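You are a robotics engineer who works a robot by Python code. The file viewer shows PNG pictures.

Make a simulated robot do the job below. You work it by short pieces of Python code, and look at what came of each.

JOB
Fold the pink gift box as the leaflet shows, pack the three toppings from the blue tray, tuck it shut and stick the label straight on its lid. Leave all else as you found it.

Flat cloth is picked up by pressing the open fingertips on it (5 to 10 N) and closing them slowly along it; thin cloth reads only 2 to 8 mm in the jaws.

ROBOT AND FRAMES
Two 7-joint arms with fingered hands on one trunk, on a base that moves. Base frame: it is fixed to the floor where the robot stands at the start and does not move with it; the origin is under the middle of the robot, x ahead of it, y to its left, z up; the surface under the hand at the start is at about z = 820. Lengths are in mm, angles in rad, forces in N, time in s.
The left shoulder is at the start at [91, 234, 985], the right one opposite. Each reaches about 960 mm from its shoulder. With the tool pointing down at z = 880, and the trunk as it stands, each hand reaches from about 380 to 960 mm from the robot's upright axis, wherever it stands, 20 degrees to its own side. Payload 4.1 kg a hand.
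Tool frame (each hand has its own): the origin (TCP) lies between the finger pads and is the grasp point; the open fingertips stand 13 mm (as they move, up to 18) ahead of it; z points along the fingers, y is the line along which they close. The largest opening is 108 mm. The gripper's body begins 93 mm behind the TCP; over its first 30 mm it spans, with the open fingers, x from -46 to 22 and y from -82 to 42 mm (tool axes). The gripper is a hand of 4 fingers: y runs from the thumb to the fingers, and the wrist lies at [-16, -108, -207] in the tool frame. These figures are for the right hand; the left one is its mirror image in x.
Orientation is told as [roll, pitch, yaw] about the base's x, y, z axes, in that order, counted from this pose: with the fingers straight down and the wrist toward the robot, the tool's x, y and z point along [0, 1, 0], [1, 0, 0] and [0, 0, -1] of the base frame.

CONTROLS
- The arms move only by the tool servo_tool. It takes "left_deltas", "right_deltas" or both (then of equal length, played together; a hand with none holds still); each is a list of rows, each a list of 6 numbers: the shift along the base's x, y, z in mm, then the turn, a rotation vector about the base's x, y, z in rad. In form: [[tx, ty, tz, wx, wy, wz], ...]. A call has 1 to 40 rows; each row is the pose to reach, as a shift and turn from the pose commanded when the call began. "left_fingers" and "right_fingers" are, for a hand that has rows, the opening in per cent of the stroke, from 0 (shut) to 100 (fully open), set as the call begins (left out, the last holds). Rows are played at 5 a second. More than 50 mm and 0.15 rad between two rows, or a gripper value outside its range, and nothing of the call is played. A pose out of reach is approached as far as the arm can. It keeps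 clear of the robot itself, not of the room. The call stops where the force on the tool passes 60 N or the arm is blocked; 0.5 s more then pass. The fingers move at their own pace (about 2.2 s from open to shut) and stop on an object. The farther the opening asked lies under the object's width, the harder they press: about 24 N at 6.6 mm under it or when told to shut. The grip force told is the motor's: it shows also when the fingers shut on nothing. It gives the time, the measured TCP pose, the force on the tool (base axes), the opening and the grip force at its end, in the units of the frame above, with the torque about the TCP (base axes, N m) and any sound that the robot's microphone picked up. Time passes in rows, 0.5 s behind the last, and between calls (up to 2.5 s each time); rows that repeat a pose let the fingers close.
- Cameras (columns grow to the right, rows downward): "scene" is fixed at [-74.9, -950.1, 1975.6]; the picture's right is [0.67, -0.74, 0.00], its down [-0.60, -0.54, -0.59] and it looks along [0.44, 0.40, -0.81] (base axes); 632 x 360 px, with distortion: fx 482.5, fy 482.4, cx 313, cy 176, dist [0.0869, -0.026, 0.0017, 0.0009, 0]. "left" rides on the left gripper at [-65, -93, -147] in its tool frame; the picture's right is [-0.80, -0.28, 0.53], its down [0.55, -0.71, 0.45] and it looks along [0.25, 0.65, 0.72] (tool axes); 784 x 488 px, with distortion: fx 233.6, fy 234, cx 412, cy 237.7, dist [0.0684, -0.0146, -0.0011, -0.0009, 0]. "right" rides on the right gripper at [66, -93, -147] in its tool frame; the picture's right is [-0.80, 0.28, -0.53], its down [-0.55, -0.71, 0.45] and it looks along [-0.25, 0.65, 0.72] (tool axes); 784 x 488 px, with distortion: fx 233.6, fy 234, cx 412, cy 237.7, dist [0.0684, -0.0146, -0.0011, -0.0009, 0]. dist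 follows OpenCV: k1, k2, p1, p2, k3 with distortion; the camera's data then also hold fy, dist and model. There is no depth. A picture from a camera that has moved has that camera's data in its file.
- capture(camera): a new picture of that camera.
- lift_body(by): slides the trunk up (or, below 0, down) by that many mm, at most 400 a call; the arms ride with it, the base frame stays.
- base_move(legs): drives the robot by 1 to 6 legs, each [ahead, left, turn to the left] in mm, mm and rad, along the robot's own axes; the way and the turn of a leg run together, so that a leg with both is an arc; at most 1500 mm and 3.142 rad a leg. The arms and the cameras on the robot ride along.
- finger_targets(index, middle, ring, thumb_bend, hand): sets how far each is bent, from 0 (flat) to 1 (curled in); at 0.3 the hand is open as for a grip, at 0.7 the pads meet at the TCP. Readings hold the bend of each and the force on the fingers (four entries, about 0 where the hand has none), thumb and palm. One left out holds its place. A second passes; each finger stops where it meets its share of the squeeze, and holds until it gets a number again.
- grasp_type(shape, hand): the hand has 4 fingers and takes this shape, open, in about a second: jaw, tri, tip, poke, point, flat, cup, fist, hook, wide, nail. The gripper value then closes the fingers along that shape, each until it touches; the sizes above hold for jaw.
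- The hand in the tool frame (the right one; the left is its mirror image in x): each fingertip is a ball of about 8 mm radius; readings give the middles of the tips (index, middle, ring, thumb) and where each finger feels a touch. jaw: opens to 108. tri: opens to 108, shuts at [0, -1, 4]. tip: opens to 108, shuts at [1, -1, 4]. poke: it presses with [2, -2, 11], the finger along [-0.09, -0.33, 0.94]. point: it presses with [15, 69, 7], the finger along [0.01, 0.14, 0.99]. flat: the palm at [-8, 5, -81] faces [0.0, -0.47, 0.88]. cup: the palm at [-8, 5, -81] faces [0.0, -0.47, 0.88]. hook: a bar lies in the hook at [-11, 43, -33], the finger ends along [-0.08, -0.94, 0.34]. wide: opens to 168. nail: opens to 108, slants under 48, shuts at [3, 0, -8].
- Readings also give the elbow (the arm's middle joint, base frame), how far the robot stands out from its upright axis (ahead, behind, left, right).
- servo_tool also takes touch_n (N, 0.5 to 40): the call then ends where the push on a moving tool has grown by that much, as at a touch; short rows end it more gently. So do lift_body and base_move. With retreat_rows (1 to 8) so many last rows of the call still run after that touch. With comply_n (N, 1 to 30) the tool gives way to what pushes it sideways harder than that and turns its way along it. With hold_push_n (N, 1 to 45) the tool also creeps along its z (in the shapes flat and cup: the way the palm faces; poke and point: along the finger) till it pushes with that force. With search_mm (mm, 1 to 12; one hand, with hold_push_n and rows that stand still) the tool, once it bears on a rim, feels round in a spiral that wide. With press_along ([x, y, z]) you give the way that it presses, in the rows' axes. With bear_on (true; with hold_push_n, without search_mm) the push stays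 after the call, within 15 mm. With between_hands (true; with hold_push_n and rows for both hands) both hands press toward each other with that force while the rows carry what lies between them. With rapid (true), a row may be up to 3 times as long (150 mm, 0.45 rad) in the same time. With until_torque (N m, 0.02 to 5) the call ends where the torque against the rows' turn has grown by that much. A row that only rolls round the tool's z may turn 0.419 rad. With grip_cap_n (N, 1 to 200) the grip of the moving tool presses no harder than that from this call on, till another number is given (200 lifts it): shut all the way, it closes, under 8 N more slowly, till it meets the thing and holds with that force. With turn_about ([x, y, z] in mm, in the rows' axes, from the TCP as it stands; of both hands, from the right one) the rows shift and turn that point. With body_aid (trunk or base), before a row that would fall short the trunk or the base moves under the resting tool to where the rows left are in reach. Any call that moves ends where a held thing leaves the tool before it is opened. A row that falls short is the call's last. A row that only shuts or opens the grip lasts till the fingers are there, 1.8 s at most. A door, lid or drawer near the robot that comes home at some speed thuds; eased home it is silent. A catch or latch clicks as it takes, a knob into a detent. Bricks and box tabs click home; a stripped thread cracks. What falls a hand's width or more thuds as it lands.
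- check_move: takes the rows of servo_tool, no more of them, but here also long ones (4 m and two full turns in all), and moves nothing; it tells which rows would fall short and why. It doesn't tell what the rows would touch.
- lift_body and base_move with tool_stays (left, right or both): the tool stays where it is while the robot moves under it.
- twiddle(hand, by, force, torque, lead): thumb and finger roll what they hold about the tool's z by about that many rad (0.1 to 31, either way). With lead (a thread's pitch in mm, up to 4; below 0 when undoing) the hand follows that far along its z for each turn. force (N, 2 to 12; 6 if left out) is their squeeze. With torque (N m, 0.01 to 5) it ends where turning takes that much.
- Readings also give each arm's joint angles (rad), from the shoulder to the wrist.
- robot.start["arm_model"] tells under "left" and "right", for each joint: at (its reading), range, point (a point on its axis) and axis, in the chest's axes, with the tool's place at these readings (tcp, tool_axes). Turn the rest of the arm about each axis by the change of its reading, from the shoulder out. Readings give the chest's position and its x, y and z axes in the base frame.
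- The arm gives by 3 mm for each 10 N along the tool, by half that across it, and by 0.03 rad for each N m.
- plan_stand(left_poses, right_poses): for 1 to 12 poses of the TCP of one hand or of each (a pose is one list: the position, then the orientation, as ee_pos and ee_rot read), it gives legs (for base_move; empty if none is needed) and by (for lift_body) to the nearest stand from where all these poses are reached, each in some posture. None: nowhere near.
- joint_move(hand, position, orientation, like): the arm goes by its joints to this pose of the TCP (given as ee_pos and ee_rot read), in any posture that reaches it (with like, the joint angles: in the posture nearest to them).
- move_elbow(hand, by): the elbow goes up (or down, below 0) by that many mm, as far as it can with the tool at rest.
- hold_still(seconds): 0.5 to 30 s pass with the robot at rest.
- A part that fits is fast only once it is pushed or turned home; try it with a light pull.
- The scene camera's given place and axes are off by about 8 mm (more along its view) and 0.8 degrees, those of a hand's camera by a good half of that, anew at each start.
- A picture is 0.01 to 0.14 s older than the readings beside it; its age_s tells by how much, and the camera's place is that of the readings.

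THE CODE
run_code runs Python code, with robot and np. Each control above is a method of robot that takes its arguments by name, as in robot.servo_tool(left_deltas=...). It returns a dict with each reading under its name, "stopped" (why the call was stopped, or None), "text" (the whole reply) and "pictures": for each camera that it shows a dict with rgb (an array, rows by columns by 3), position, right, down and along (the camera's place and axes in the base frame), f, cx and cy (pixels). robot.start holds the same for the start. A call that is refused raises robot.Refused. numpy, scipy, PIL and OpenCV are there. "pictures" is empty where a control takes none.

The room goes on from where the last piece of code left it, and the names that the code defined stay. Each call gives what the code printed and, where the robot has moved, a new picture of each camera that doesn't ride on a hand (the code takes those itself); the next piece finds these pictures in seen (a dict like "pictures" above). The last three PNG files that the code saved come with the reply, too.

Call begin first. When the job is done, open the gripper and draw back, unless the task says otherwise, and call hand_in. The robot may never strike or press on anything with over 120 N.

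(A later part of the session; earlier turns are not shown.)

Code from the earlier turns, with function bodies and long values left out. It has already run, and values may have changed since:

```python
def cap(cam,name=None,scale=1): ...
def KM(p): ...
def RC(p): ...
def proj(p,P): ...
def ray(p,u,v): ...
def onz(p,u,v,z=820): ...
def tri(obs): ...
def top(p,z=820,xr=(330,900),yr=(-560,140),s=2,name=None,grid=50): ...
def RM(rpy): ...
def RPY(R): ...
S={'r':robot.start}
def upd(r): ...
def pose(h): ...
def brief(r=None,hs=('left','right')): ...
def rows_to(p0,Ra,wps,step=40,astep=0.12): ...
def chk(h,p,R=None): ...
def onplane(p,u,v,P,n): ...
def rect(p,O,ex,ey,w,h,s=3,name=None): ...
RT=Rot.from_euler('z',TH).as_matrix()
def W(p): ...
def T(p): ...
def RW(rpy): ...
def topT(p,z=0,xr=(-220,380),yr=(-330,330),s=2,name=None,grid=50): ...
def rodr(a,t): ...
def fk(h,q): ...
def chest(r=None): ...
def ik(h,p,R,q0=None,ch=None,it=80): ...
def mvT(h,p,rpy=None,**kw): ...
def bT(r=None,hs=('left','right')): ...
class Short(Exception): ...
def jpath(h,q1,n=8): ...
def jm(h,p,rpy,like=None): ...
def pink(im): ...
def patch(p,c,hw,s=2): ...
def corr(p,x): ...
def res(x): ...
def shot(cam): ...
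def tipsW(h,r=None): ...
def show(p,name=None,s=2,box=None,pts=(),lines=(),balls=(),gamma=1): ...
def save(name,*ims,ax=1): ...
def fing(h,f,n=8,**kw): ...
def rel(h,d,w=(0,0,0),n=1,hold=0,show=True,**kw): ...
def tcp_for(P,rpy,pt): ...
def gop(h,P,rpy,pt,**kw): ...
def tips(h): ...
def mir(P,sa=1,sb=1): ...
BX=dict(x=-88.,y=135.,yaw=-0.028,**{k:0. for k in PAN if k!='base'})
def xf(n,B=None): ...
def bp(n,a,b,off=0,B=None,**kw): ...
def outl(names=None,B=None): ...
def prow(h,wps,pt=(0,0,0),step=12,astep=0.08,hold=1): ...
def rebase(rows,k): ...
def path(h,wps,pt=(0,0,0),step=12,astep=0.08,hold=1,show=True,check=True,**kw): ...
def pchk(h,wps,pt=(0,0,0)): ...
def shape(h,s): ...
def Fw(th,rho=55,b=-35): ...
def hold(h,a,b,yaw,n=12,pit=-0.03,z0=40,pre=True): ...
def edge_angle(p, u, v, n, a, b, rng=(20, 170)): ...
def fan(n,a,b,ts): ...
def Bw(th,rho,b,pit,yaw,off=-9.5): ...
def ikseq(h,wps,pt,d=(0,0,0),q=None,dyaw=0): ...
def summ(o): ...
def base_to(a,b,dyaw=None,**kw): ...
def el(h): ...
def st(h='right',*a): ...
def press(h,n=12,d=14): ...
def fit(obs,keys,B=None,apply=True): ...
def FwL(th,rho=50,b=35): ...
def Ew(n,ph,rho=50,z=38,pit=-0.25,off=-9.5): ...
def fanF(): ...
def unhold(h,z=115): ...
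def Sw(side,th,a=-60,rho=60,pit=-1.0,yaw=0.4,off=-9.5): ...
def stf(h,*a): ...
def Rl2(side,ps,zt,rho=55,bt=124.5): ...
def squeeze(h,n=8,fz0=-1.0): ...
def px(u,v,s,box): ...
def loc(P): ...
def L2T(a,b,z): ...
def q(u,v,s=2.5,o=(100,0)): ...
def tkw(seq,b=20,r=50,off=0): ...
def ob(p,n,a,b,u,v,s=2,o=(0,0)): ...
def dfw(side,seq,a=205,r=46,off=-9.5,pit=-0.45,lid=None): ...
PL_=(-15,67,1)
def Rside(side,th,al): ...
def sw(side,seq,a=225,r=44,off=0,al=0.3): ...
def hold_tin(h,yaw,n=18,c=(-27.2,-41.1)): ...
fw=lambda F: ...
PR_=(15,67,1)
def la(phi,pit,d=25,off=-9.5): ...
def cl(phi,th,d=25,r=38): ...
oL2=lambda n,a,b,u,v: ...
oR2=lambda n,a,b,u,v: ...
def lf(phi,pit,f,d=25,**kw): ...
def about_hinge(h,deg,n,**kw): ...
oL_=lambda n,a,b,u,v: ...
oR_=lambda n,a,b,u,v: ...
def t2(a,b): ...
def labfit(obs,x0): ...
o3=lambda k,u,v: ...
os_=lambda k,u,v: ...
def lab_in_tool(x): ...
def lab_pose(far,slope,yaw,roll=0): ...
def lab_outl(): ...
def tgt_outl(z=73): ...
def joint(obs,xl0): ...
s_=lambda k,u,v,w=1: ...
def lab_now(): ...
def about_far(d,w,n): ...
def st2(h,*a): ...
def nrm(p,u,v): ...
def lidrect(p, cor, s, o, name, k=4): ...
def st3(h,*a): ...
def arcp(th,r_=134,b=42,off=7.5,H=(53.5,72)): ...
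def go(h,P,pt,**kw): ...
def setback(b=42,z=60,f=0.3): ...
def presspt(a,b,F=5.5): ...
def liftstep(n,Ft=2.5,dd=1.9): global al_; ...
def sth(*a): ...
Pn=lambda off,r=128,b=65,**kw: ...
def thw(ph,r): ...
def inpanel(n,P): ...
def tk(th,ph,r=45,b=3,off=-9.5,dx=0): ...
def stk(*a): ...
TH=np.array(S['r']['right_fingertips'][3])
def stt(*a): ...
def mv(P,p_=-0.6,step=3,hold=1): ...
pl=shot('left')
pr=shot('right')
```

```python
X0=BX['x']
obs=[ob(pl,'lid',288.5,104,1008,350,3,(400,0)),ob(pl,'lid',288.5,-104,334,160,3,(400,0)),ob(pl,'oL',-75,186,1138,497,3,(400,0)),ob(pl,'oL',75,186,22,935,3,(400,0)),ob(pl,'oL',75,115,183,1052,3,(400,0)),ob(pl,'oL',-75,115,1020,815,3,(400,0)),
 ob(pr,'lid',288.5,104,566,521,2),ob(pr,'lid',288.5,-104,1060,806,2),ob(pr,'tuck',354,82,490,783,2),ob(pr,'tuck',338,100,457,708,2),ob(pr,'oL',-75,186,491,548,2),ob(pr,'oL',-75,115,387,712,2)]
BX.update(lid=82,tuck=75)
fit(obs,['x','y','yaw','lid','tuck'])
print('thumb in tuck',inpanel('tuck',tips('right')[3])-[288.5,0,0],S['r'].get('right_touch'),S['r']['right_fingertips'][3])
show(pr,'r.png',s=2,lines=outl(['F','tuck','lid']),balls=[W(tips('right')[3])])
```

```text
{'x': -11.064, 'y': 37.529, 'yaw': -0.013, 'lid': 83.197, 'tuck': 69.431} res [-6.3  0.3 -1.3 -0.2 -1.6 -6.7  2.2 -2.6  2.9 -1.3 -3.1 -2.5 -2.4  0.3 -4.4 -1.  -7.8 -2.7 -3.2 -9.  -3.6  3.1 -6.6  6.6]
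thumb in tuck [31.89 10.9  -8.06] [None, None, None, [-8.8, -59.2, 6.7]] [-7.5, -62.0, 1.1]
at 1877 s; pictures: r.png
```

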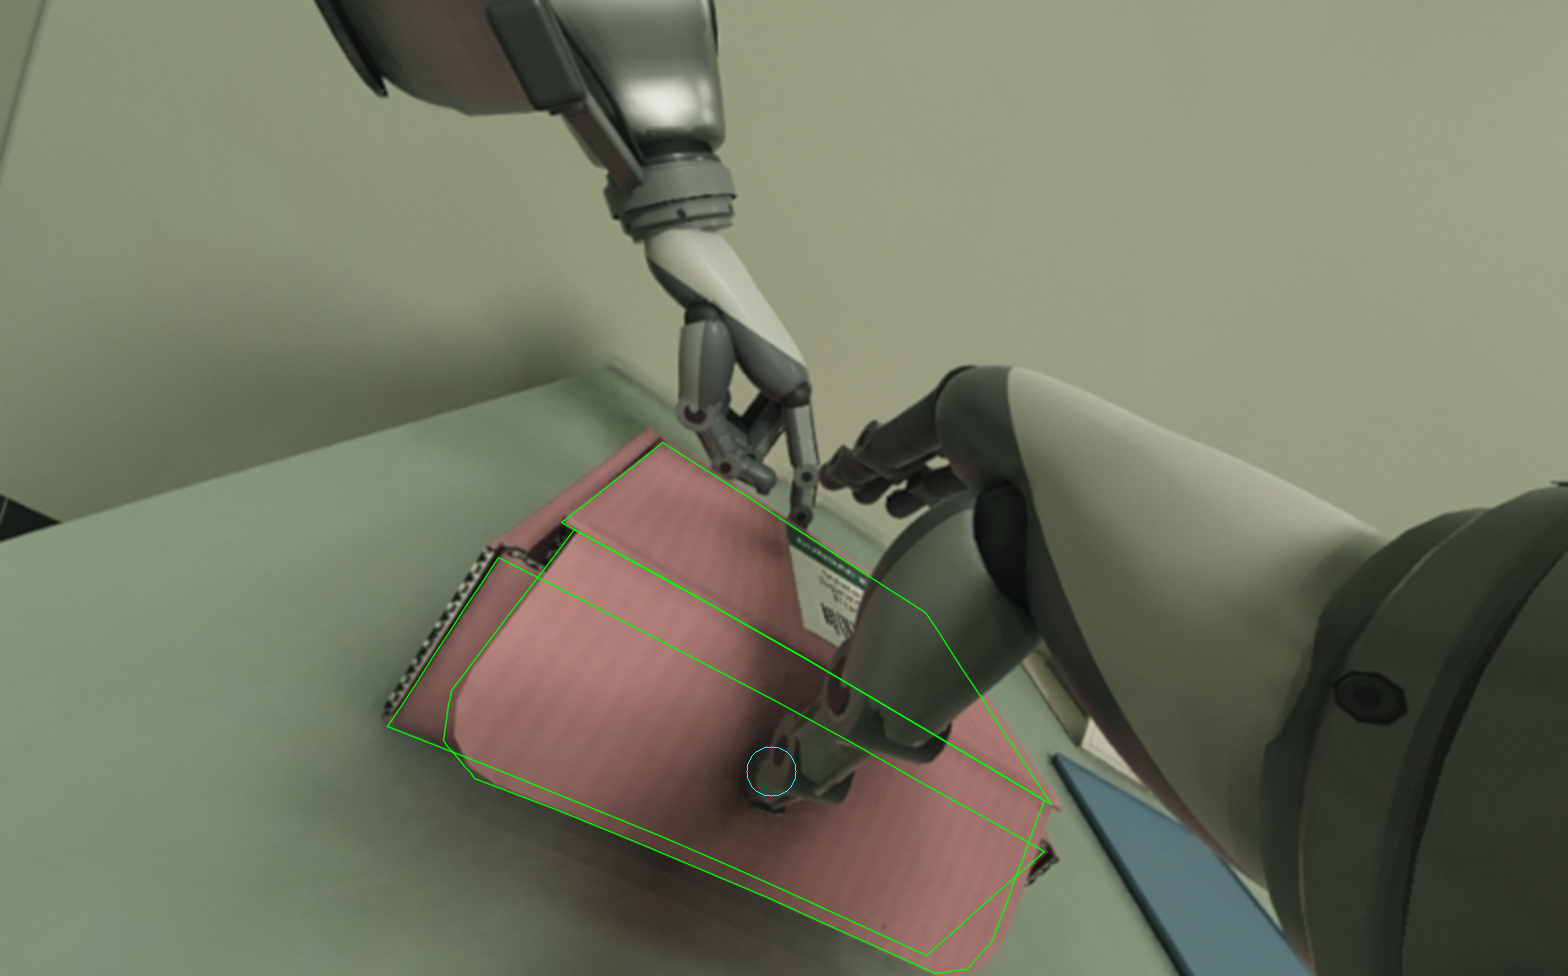

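```python
for th,ph,b_ in [(9,75,10),(11,79,9),(14,84,8),(17,88,7),(21,92,6),(25,95,5),(29,97,4),(32,98,4)]:
    P_=tk(th,ph,r=32,b=b_,off=-8); mv(P_); stt(th,ph,P_.round(1))
    if S['r']['right_finger forces'][4]>10 or S['r']['right_finger forces'][4]<2.0: break
pl=shot('left'); BX.update(lid=90-th,tuck=ph); show(pl,'l.png',s=3,box=(400,0,784,370),lines=outl(['F','tuck']))
pr=shot('right'); show(pr,'r.png',s=2,lines=outl(['F','tuck']))
```

```text
9 75 [-99.5  48.7  68.5] th [-103.0, 48.2, 69.3] [0.1, 0.0, 0.0, 0.0, 4.3, 0.0] [-5.1  0.5  0.2] L [72.2, 41.2, 62.6] 5.0 
11 79 [-97.7  47.7  72.8] th [-97.6, 47.7, 72.1] [0.1, 0.1, 0.1, 0.0, 4.6, 0.0] [-5.7  0.7  0.6] L [72.4, 41.1, 62.6] 5.0 
14 84 [-95.1  46.6  79.5] th [-95.9, 46.4, 79.3] [0.0, 0.1, 0.1, 0.1, 4.5, 0.0] [-4.8  0.2  0.5] L [72.1, 41.0, 62.3] 4.6 
17 88 [-92.7  45.6  86.4] th [-92.7, 44.9, 87.5] [0.1, 0.0, 0.0, 0.1, 4.7, 0.0] [-4.6  1.3  0.1] L [72.1, 40.9, 62.3] 4.9 
21 92 [-89.4  44.6  96. ] th [-91.5, 43.1, 95.5] [0.0, 0.0, 0.1, 0.0, 4.5, 0.0] [-4.8  0.6  1.9] L [71.6, 41.1, 62.6] 4.1 
25 95 [-86.   43.5 105.5] th [-85.7, 44.4, 104.6] [0.0, 0.1, 0.0, 0.0, 4.7, 0.0] [-4.8  0.8  0.9] L [72.0, 41.0, 62.1] 4.8 
29 97 [-82.4  42.5 115.1] th [-83.3, 43.3, 114.0] [0.0, 0.1, 0.0, 0.0, 4.4, 0.0] [-4.3  1.6  0.6] L [71.6, 41.0, 62.2] 4.1 
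32 98 [-79.4  42.4 122.3] th [-80.8, 42.7, 122.1] [0.0, 0.0, 0.1, 0.0, 4.1, 0.1] [-3.6  0.7  1.5] L [71.4, 41.9, 60.8] 4.1
at 1885 s; pictures: scene, l.png, r.png
```

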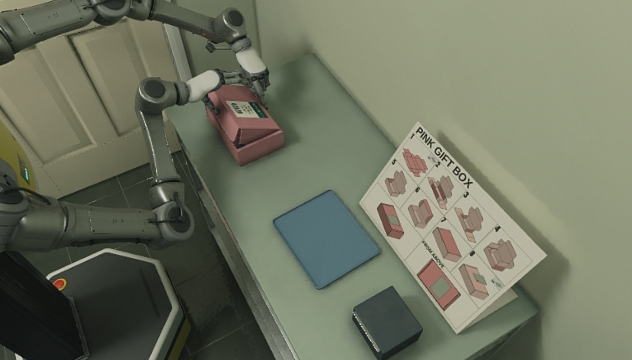

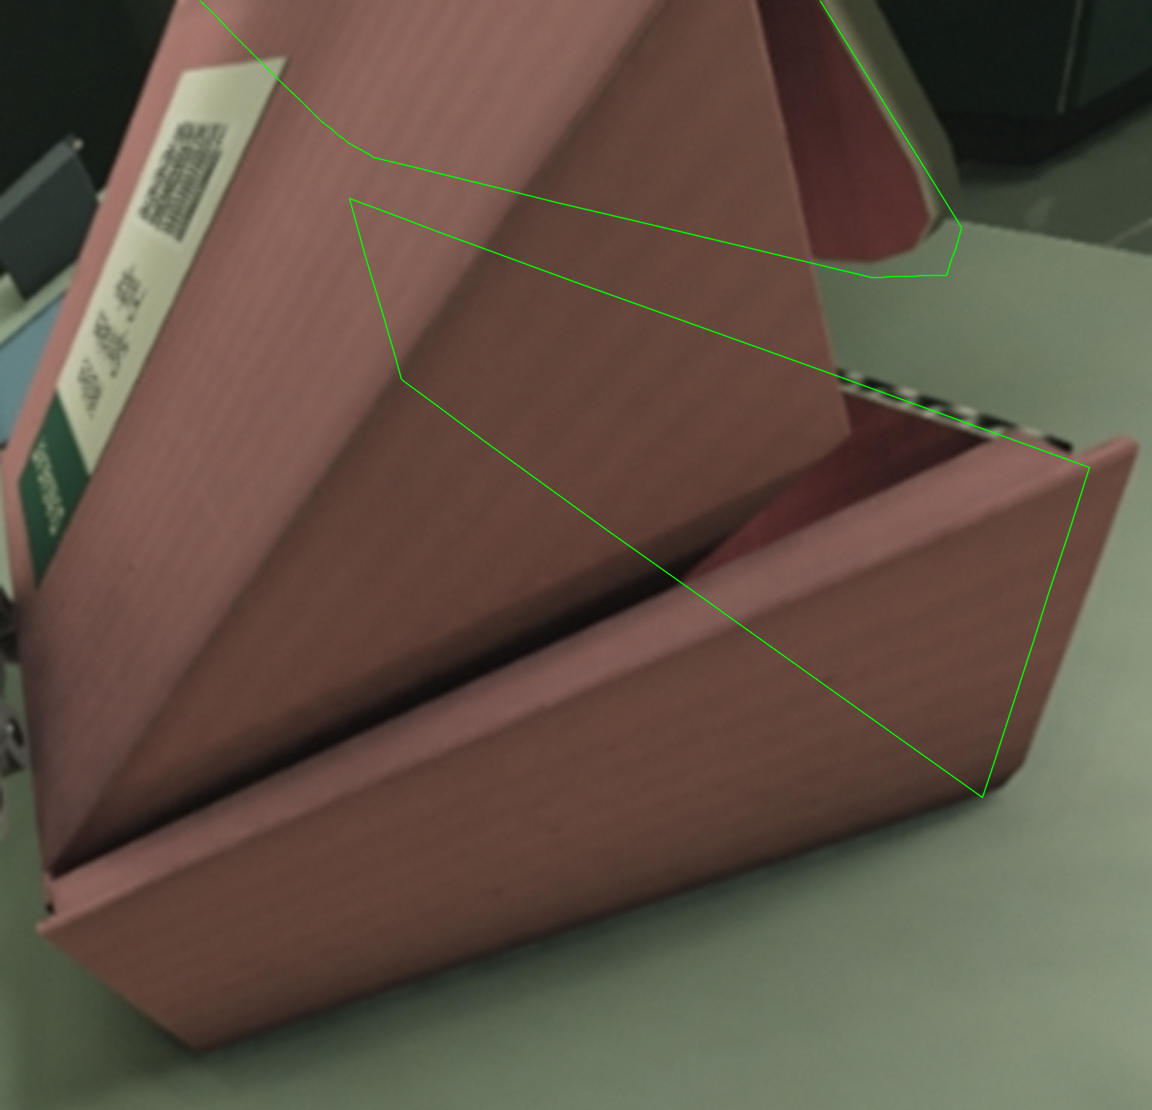

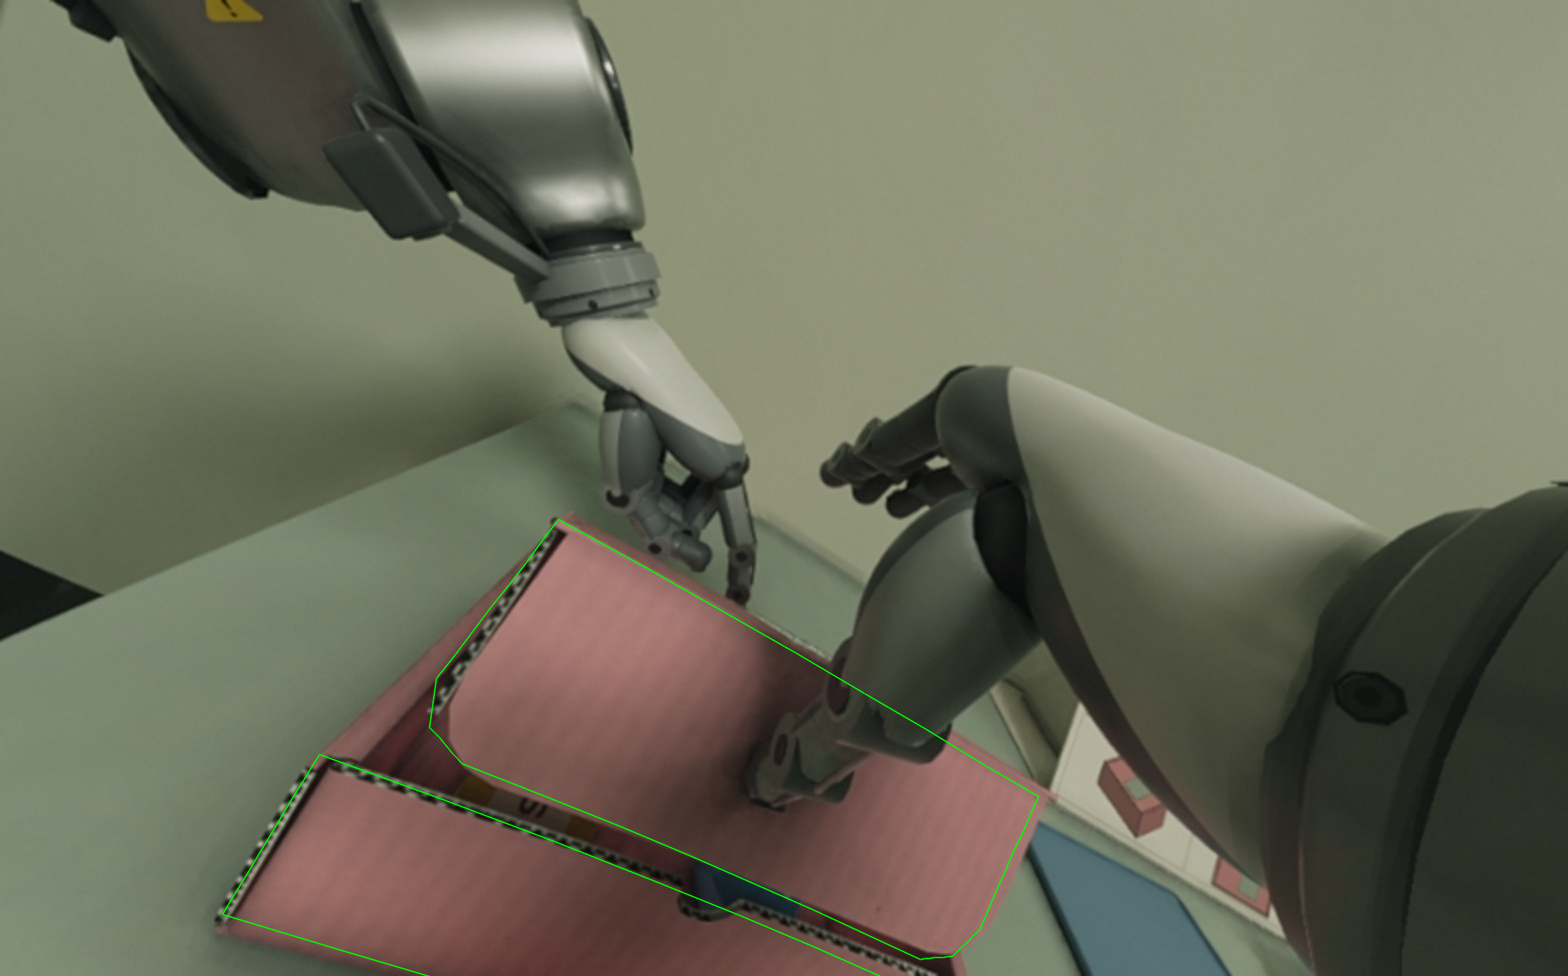

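```python
for th,ph in [(31,102),(30,106),(28.3,107)]:
    P_=tk(th,ph,r=32,b=4,off=-8); mv(P_,step=2,hold=2); stt(th,ph,P_.round(1))
pl=shot('left'); BX.update(lid=90-th,tuck=ph); show(pl,'l.png',s=5,box=(600,0,784,220))
pr=shot('right'); show(pr,'r.png',s=3,box=(90,220,560,488))
```

```text
31 102 [-78.4  42.4 118.5] th [-78.4, 41.0, 118.5] [0.0, 0.0, 0.0, 0.0, 4.5, 0.0] [-4.6  0.3  0.9] L [70.8, 40.7, 61.8] 3.9 
30 106 [-77.2  42.4 114.9] th [-77.9, 40.5, 113.7] [0.0, 0.0, 0.0, 0.1, 4.7, 0.1] [-3.5  0.2  1.9] L [71.7, 41.3, 62.5] 3.9 
28.3 107 [-77.9  42.4 110.5] th [-78.7, 42.4, 110.9] [0.0, 0.0, 0.0, 0.0, 4.3, 0.0] [-4.5 -0.4  0.7] L [71.7, 41.6, 62.9] 4.0
at 1889 s; pictures: scene, l.png, r.png
```

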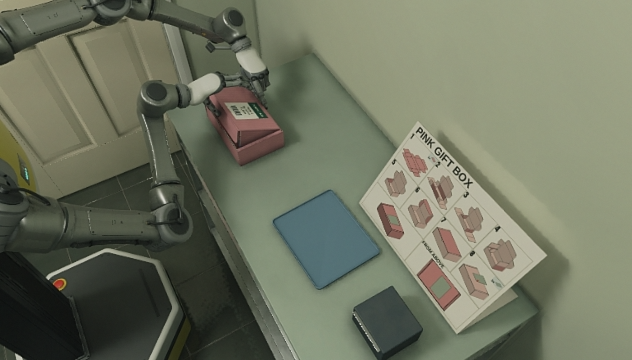

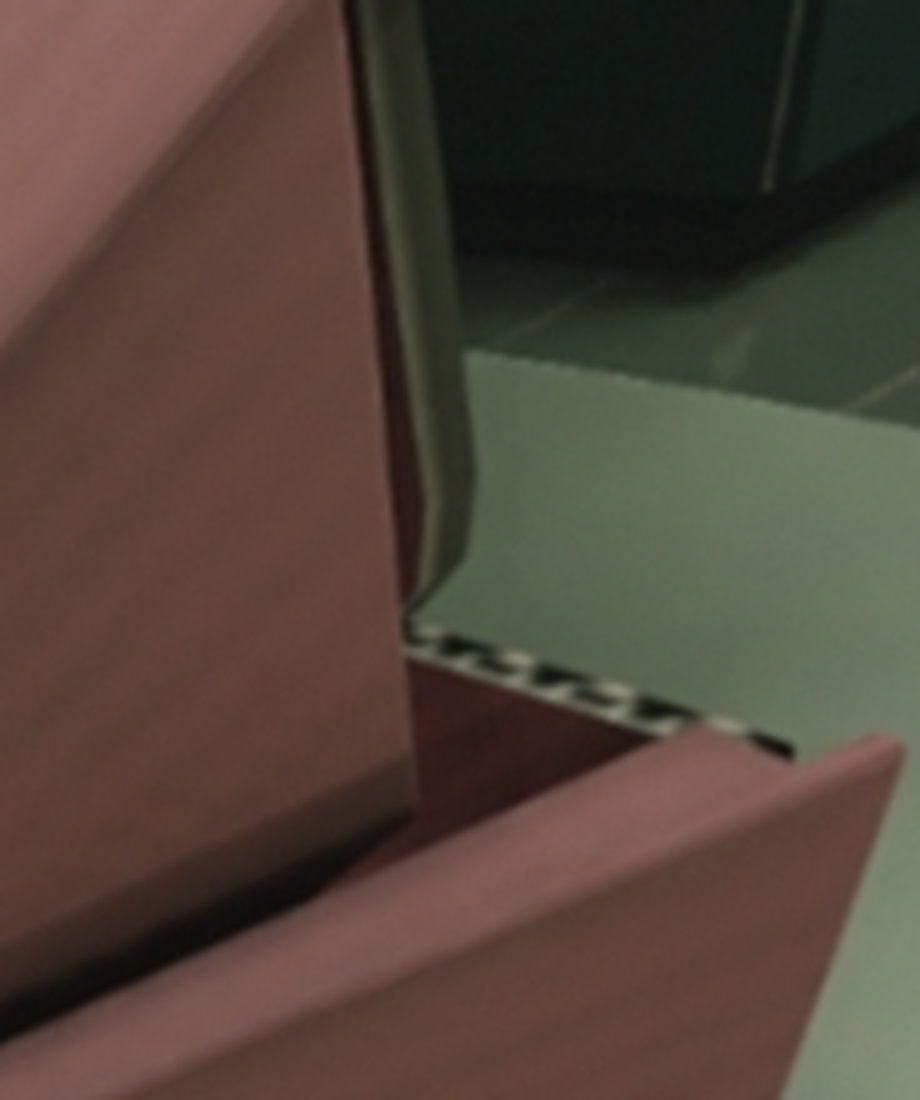

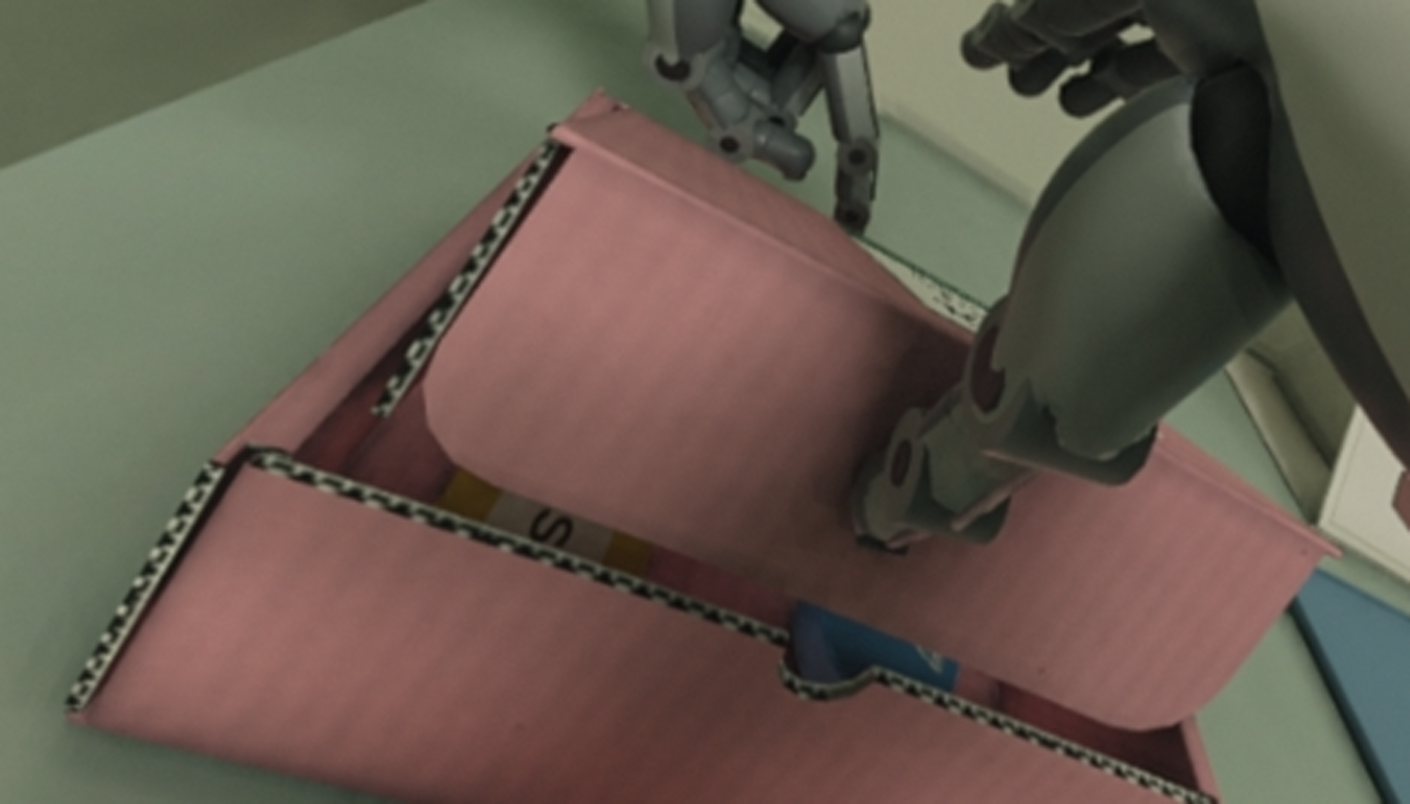

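```python
for th,ph in [(26,106),(23.5,105),(21,104),(18.5,102.5)]:
    P_=tk(th,ph,r=32,b=4,off=-8); mv(P_,step=2,hold=2); stt(th,ph,P_.round(1))
pl=shot('left'); BX.update(lid=90-th,tuck=ph); show(pl,'l.png',s=5,box=(600,0,784,220))
pr=shot('right'); show(pr,'r.png',s=3,box=(90,220,560,488))
```

```text
26 106 [-79.9  42.4 105. ] th [-79.2, 43.7, 104.3] [0.0, 0.1, 0.0, 0.0, 4.0, 0.0] [-4.3 -1.2  1.4] L [70.8, 41.8, 62.7] 4.0 
23.5 105 [-81.7  42.5  99. ] th [-82.8, 42.0, 99.1] [0.1, 0.0, 0.0, 0.0, 3.0, 0.0] [-3.3  0.3  0.6] L [70.3, 42.6, 61.2] 3.7 
21 104 [-83.3  42.5  92.8] th [-83.7, 43.1, 93.9] [0.1, 0.1, 0.0, 0.0, 3.0, 0.0] [-3.2 -1.1  0.7] L [71.2, 40.3, 62.1] 3.5 
18.5 102.5 [-84.9  42.5  86.7] th [-84.6, 43.4, 84.5] [0.0, 0.1, 0.1, 0.0, 3.2, 0.0] [-3.2  0.1  0.9] L [70.2, 38.9, 62.7] 3.1
at 1894 s; pictures: scene, l.png, r.png
```

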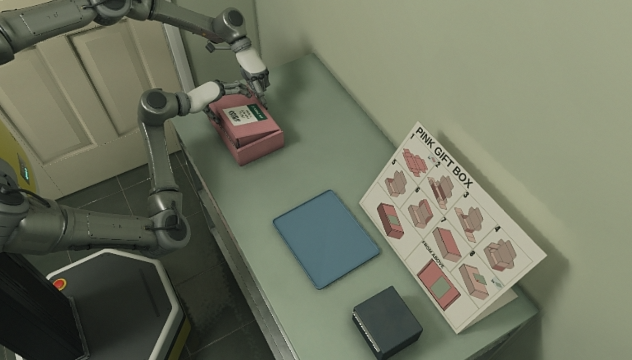

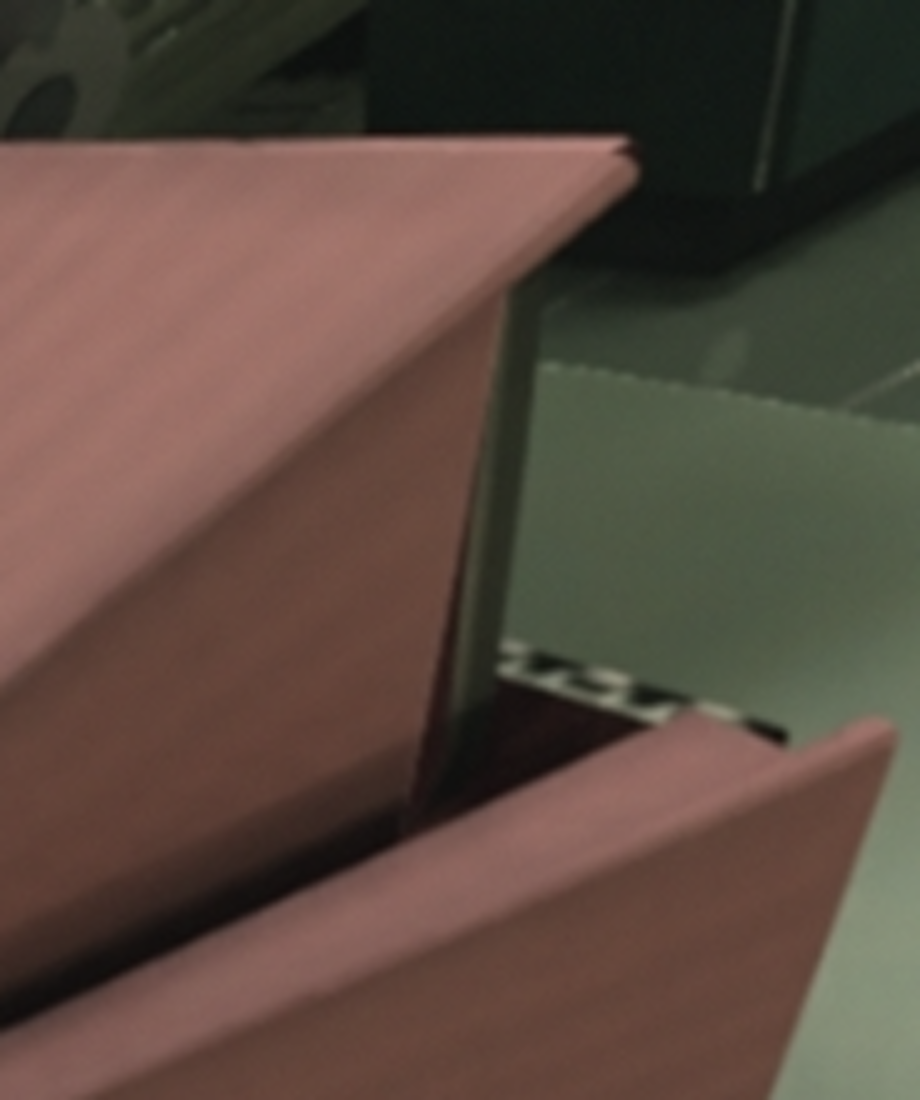

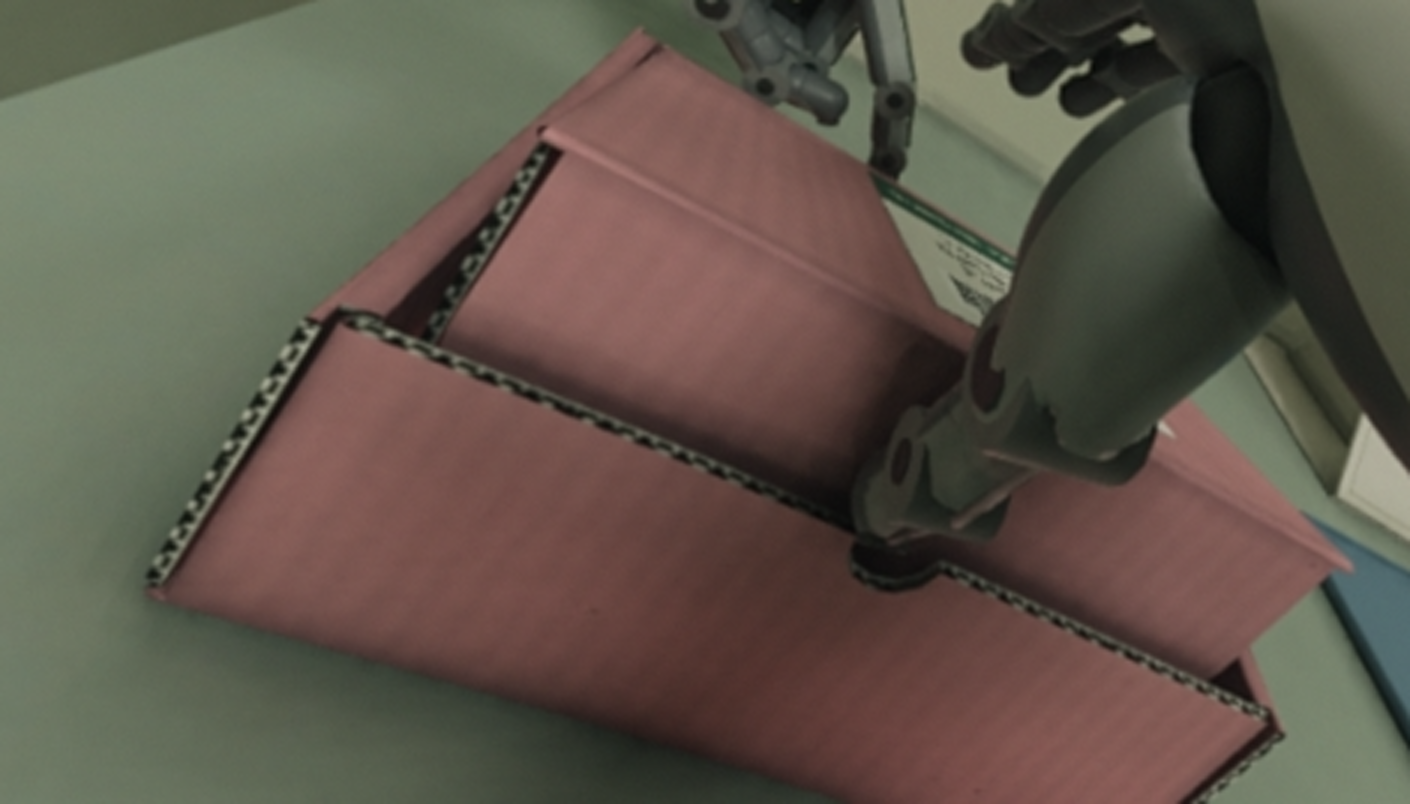

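```python
for d in [(-3,0,0),(-3,0,0),(-4,0,1),(-8,0,5)]:
    rel('right',d,n=3,hold=1,show=False); stt()
rel('right',(-50,0,60),n=7,hold=0,show=False)
rel('left',(10,0,0),n=3,hold=1,show=False)
path('left',[((82,42,135),None),((62,135,135),None)],pt=PL_,show=False)
shape('right','point')
path('right',[((-68,38,150),[0,-0.2,0.75])],pt=PR_,show=False)
pl=shot('left'); show(pl,'l.png',s=6,box=(410,70,620,300))
```

```text
th [-87.5, 42.4, 86.2] [0.0, 0.0, 0.0, 0.0, 2.6, 0.0] [-2.8  1.6  0.2] L [69.7, 41.3, 62.7] 3.0 
th [-88.0, 42.5, 84.7] [0.1, 0.0, 0.1, 0.0, 1.5, 0.1] [-1.2 -0.1  0.4] L [69.1, 42.4, 62.6] 2.1 
th [-92.4, 42.5, 84.5] [0.0, 0.1, 0.1, 0.0, 0.0, 0.0] [-0.3  0.7 -0.2] L [68.6, 41.6, 63.3] 0.9 
th [-101.1, 41.1, 90.8] [0.1, 0.0, 0.0, 0.0, 0.0, 0.0] [-0.4  0.3 -0.7] L [69.1, 41.0, 62.4] 0.5
at 1911 s; pictures: scene, l.png
```

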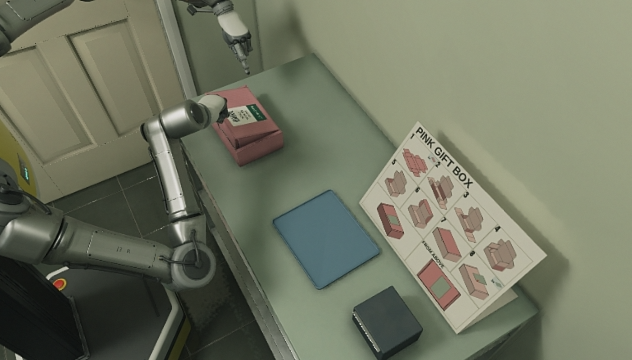

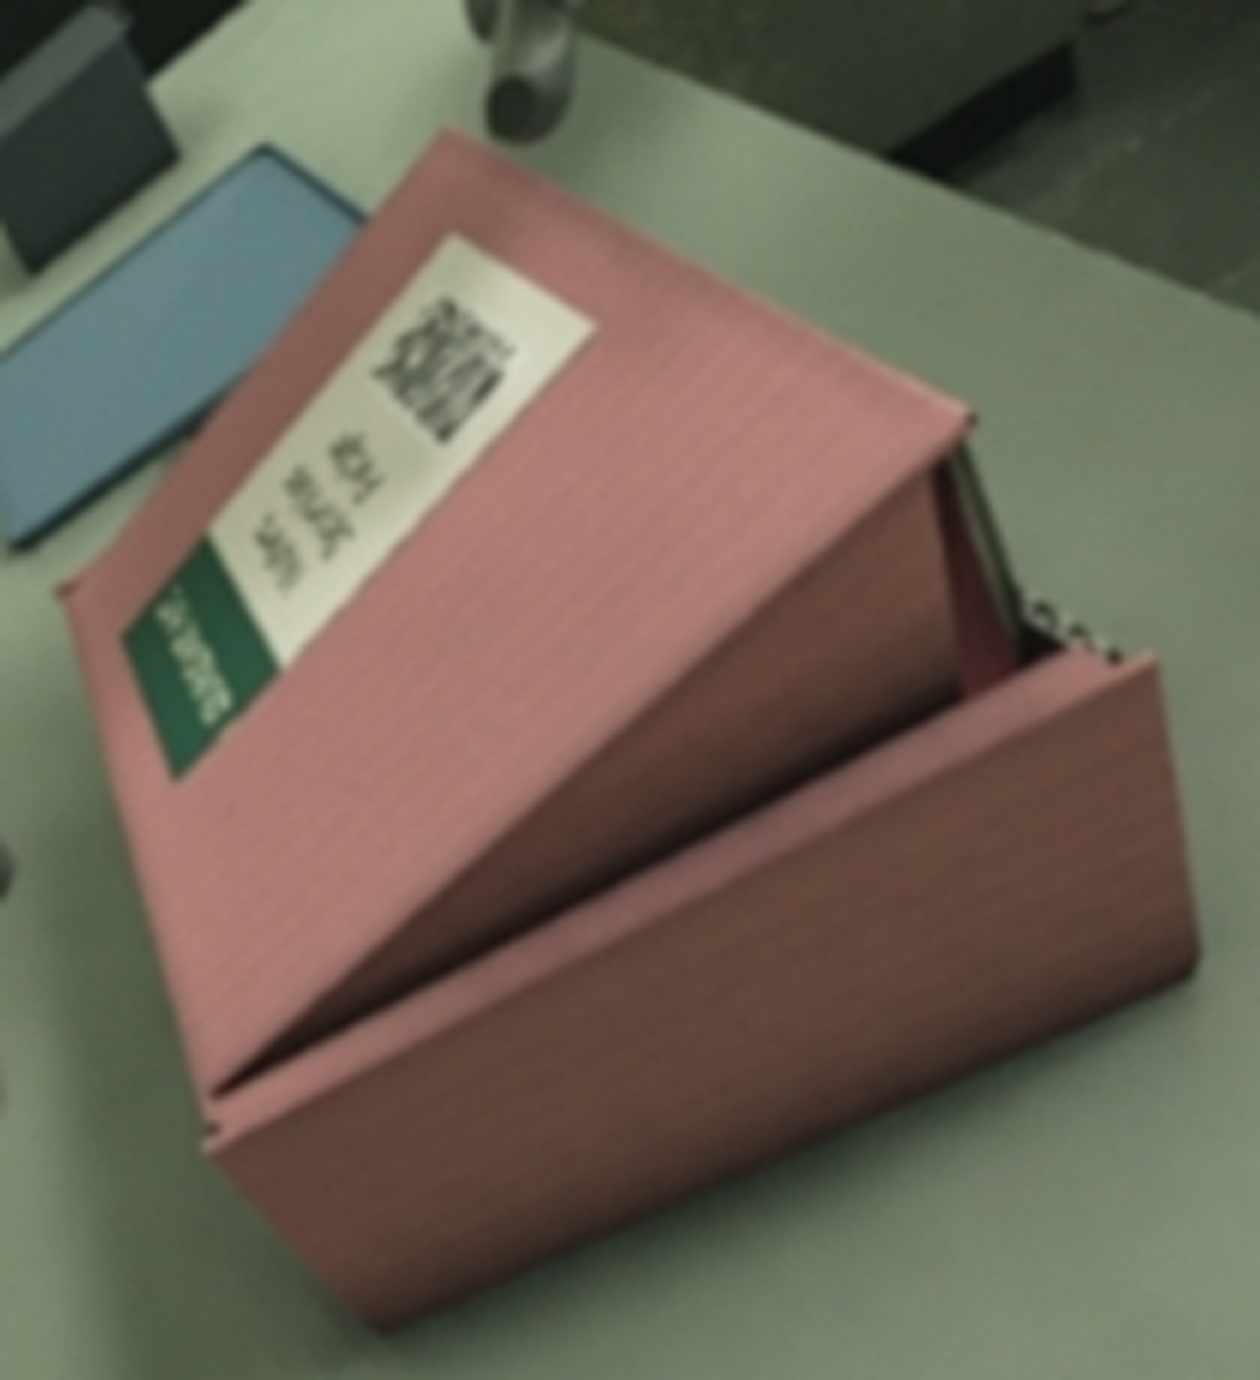

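```python
o_=(410,70)
obs=[ob(pl,'lid',288.5,104,968,420,6,o_),ob(pl,'lid',288.5,-104,446,133,6,o_),ob(pl,'oL',-75,186,1153,660,6,o_),ob(pl,'oL',-75,115,1195,965,6,o_),ob(pl,'oL',75,186,207,1147,6,o_),ob(pl,'oL',75,115,382,1328,6,o_),ob(pl,'oR',75,-186,60,594,6,o_)]
BX.update(lid=73,tuck=100)
fit(obs,['x','y','yaw','lid'])
def lp_(th,r_=133,b=0,off=-9): return bp('lid',144.5+r_,b,off,lid=90-th)
go('right',lp_(21),PR_)
for th in [17,15,13,11,9,7,5,4,3,2,1,0.5,0,-0.5,-1]:
    go('right',lp_(th),PR_,step=3,hold=2); st3('right',th)
    if S['r']['right_finger forces'][0]>8: break
pl=shot('left')
show(pl,'l.png',s=6,box=(410,80,620,300))
```

```text
{'x': -13.85, 'y': 36.161, 'yaw': 0.024, 'lid': 72.885} res [-1.2  1.4 -0.3 -0.3  0.3 -1.2  1.6  0.1  0.3 -0.5 -0.4  0.5 -0.7 -0.9]
17 tip [-63.8, 37.1, 121.1] f 0.0 [ 0.1 -0.5 -0.1]  
15 tip [-66.5, 34.6, 116.1] f 0.5 [ 0.5 -0.7  0.8]  
13 tip [-66.3, 35.8, 112.5] f 0.8 [-0.1  0.3  0.7]  
11 tip [-69.1, 34.1, 108.5] f 0.9 [0.6 0.1 0.9]  
9 tip [-69.1, 35.5, 101.6] f 1.6 [-0.2 -0.6  2.4]  
7 tip [-70.9, 34.7, 100.3] f 2.1 [0.3 0.2 2.3]  
5 tip [-71.7, 34.5, 91.0] f 2.1 [-0.4  0.5  1.5]  
4 tip [-70.2, 35.4, 90.7] f 1.7 [-0.9 -0.3  0.8]  
3 tip [-72.1, 33.7, 90.8] f 1.2 [0.1 0.3 1.6]  
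2 tip [-73.9, 34.5, 83.6] f 1.5 [0.5 0.8 0.8]  
1 tip [-72.9, 34.6, 83.9] f 0.8 [0.2 0.1 0.6]  
0.5 tip [-72.1, 34.9, 82.9] f 1.3 [-1.1 -1.   0.9]  
0 tip [-72.1, 36.4, 82.8] f 1.2 [-0.2  0.8  1.2]  
-0.5 tip [-71.9, 35.5, 81.9] f 1.7 [-0.8  0.5  1.5]  
-1 tip [-72.2, 34.4, 79.2] f 1.1 [0.1 0.3 1.3]
at 1926 s; pictures: scene, l.png
```

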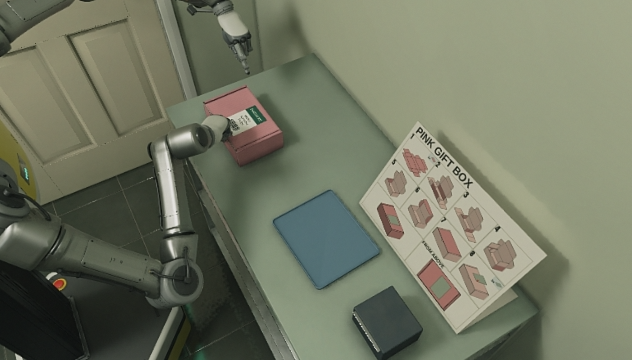

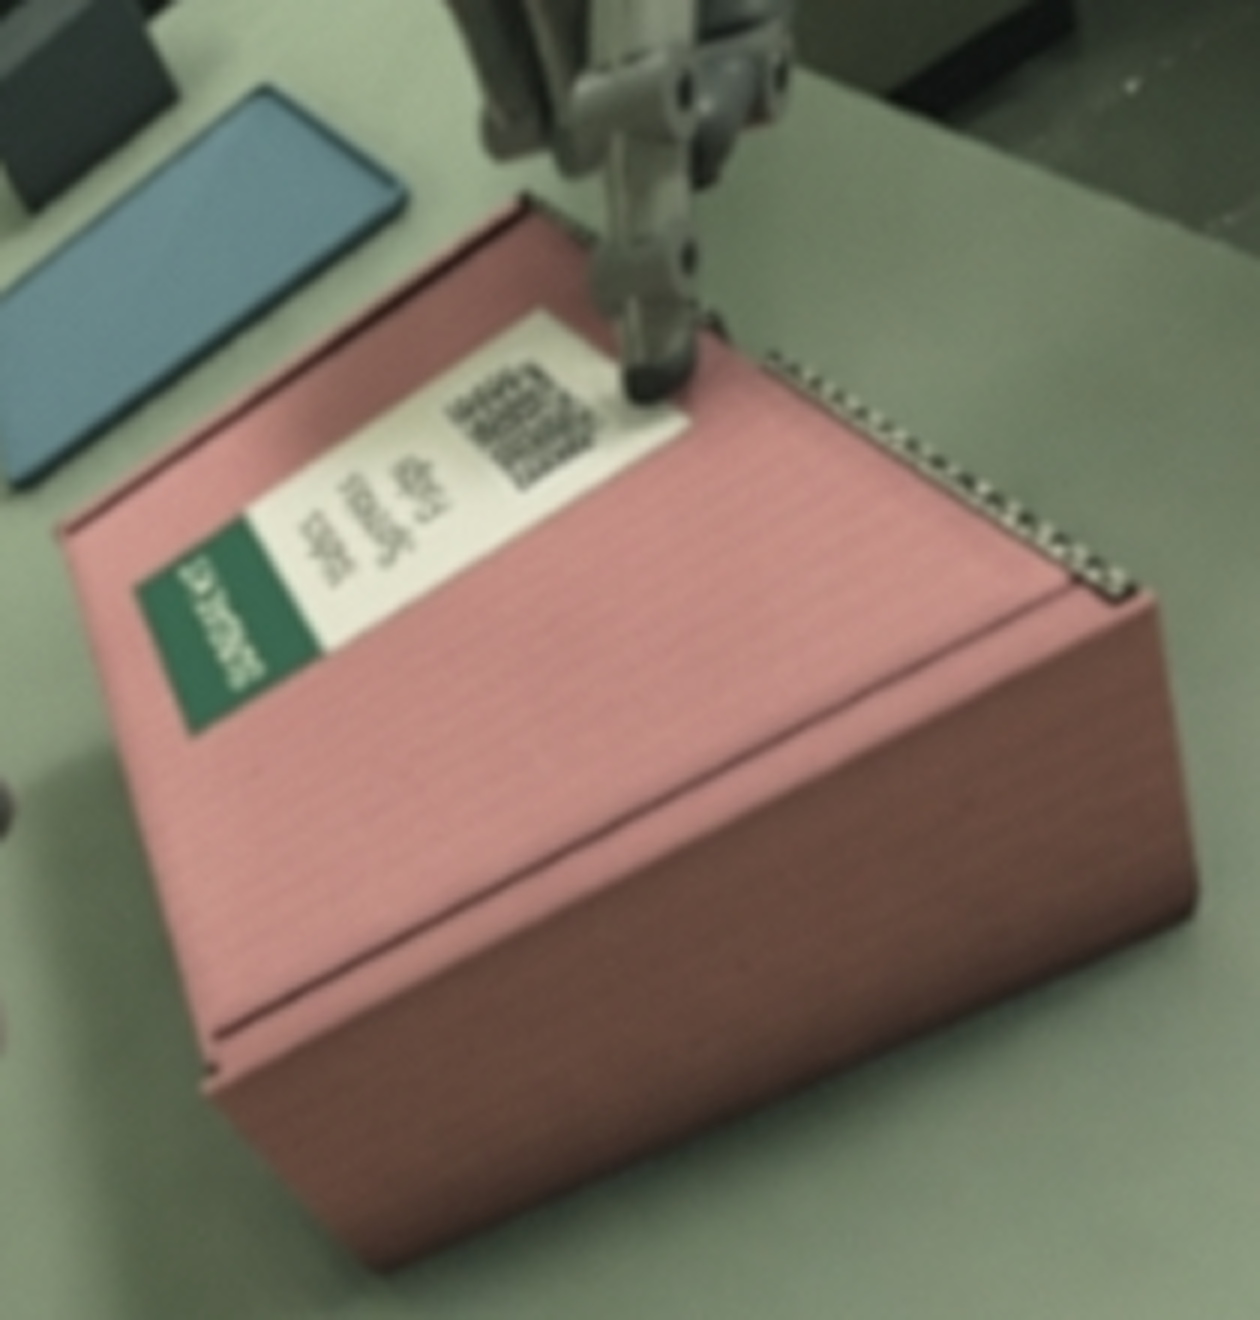

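```python
for th in [-1.5,-2,-2.5,-3,-3.5,-2.5,-1.5,-1,0,1,3]:
    go('right',lp_(th),PR_,step=3,hold=2); st3('right',th)
go('right',lp_(14),PR_,step=6,hold=2); st3('right')
pl=shot('left')
upd(robot.hold_still(seconds=30))
pl2=shot('left')
save('l.png',show(pl,s=5,box=(480,100,620,260)),show(pl2,s=5,box=(480,100,620,260)))
```

```text
-1.5 tip [-72.5, 31.4, 76.7] f 0.9 [ 0.7 -0.1  0.9]  
-2 tip [-71.9, 37.0, 78.2] f 0.7 [-0.7 -1.5  0.4]  
-2.5 tip [-72.2, 34.6, 76.8] f 1.0 [0.6 0.2 1.6]  
-3 tip [-72.6, 35.9, 77.4] f 1.4 [-0.4 -0.3  0.9]  
-3.5 tip [-72.1, 35.5, 75.7] f 2.9 [-1.1 -1.1  3.4]  
-2.5 tip [-72.4, 33.3, 76.1] f 1.3 [-0.   0.7  1. ]  
-1.5 tip [-74.3, 31.5, 76.9] f 0.1 [-0.1  0.4  1.1]  
-1 tip [-71.3, 35.7, 80.6] f 0.0 [-0.4 -0.  -0.3]  
0 tip [-71.0, 36.9, 81.2] f 0.0 [-0.1  1.  -0.5]  
1 tip [-72.3, 34.4, 84.5] f 0.1 [-0.3 -0.6  0. ]  
3 tip [-72.1, 34.9, 90.8] f 0.1 [0.1 0.4 0.5]  
tip [-63.4, 35.6, 114.7] f 0.0 [ 0.6 -0.1  0.5]
at 1967 s; pictures: scene, l.png
```

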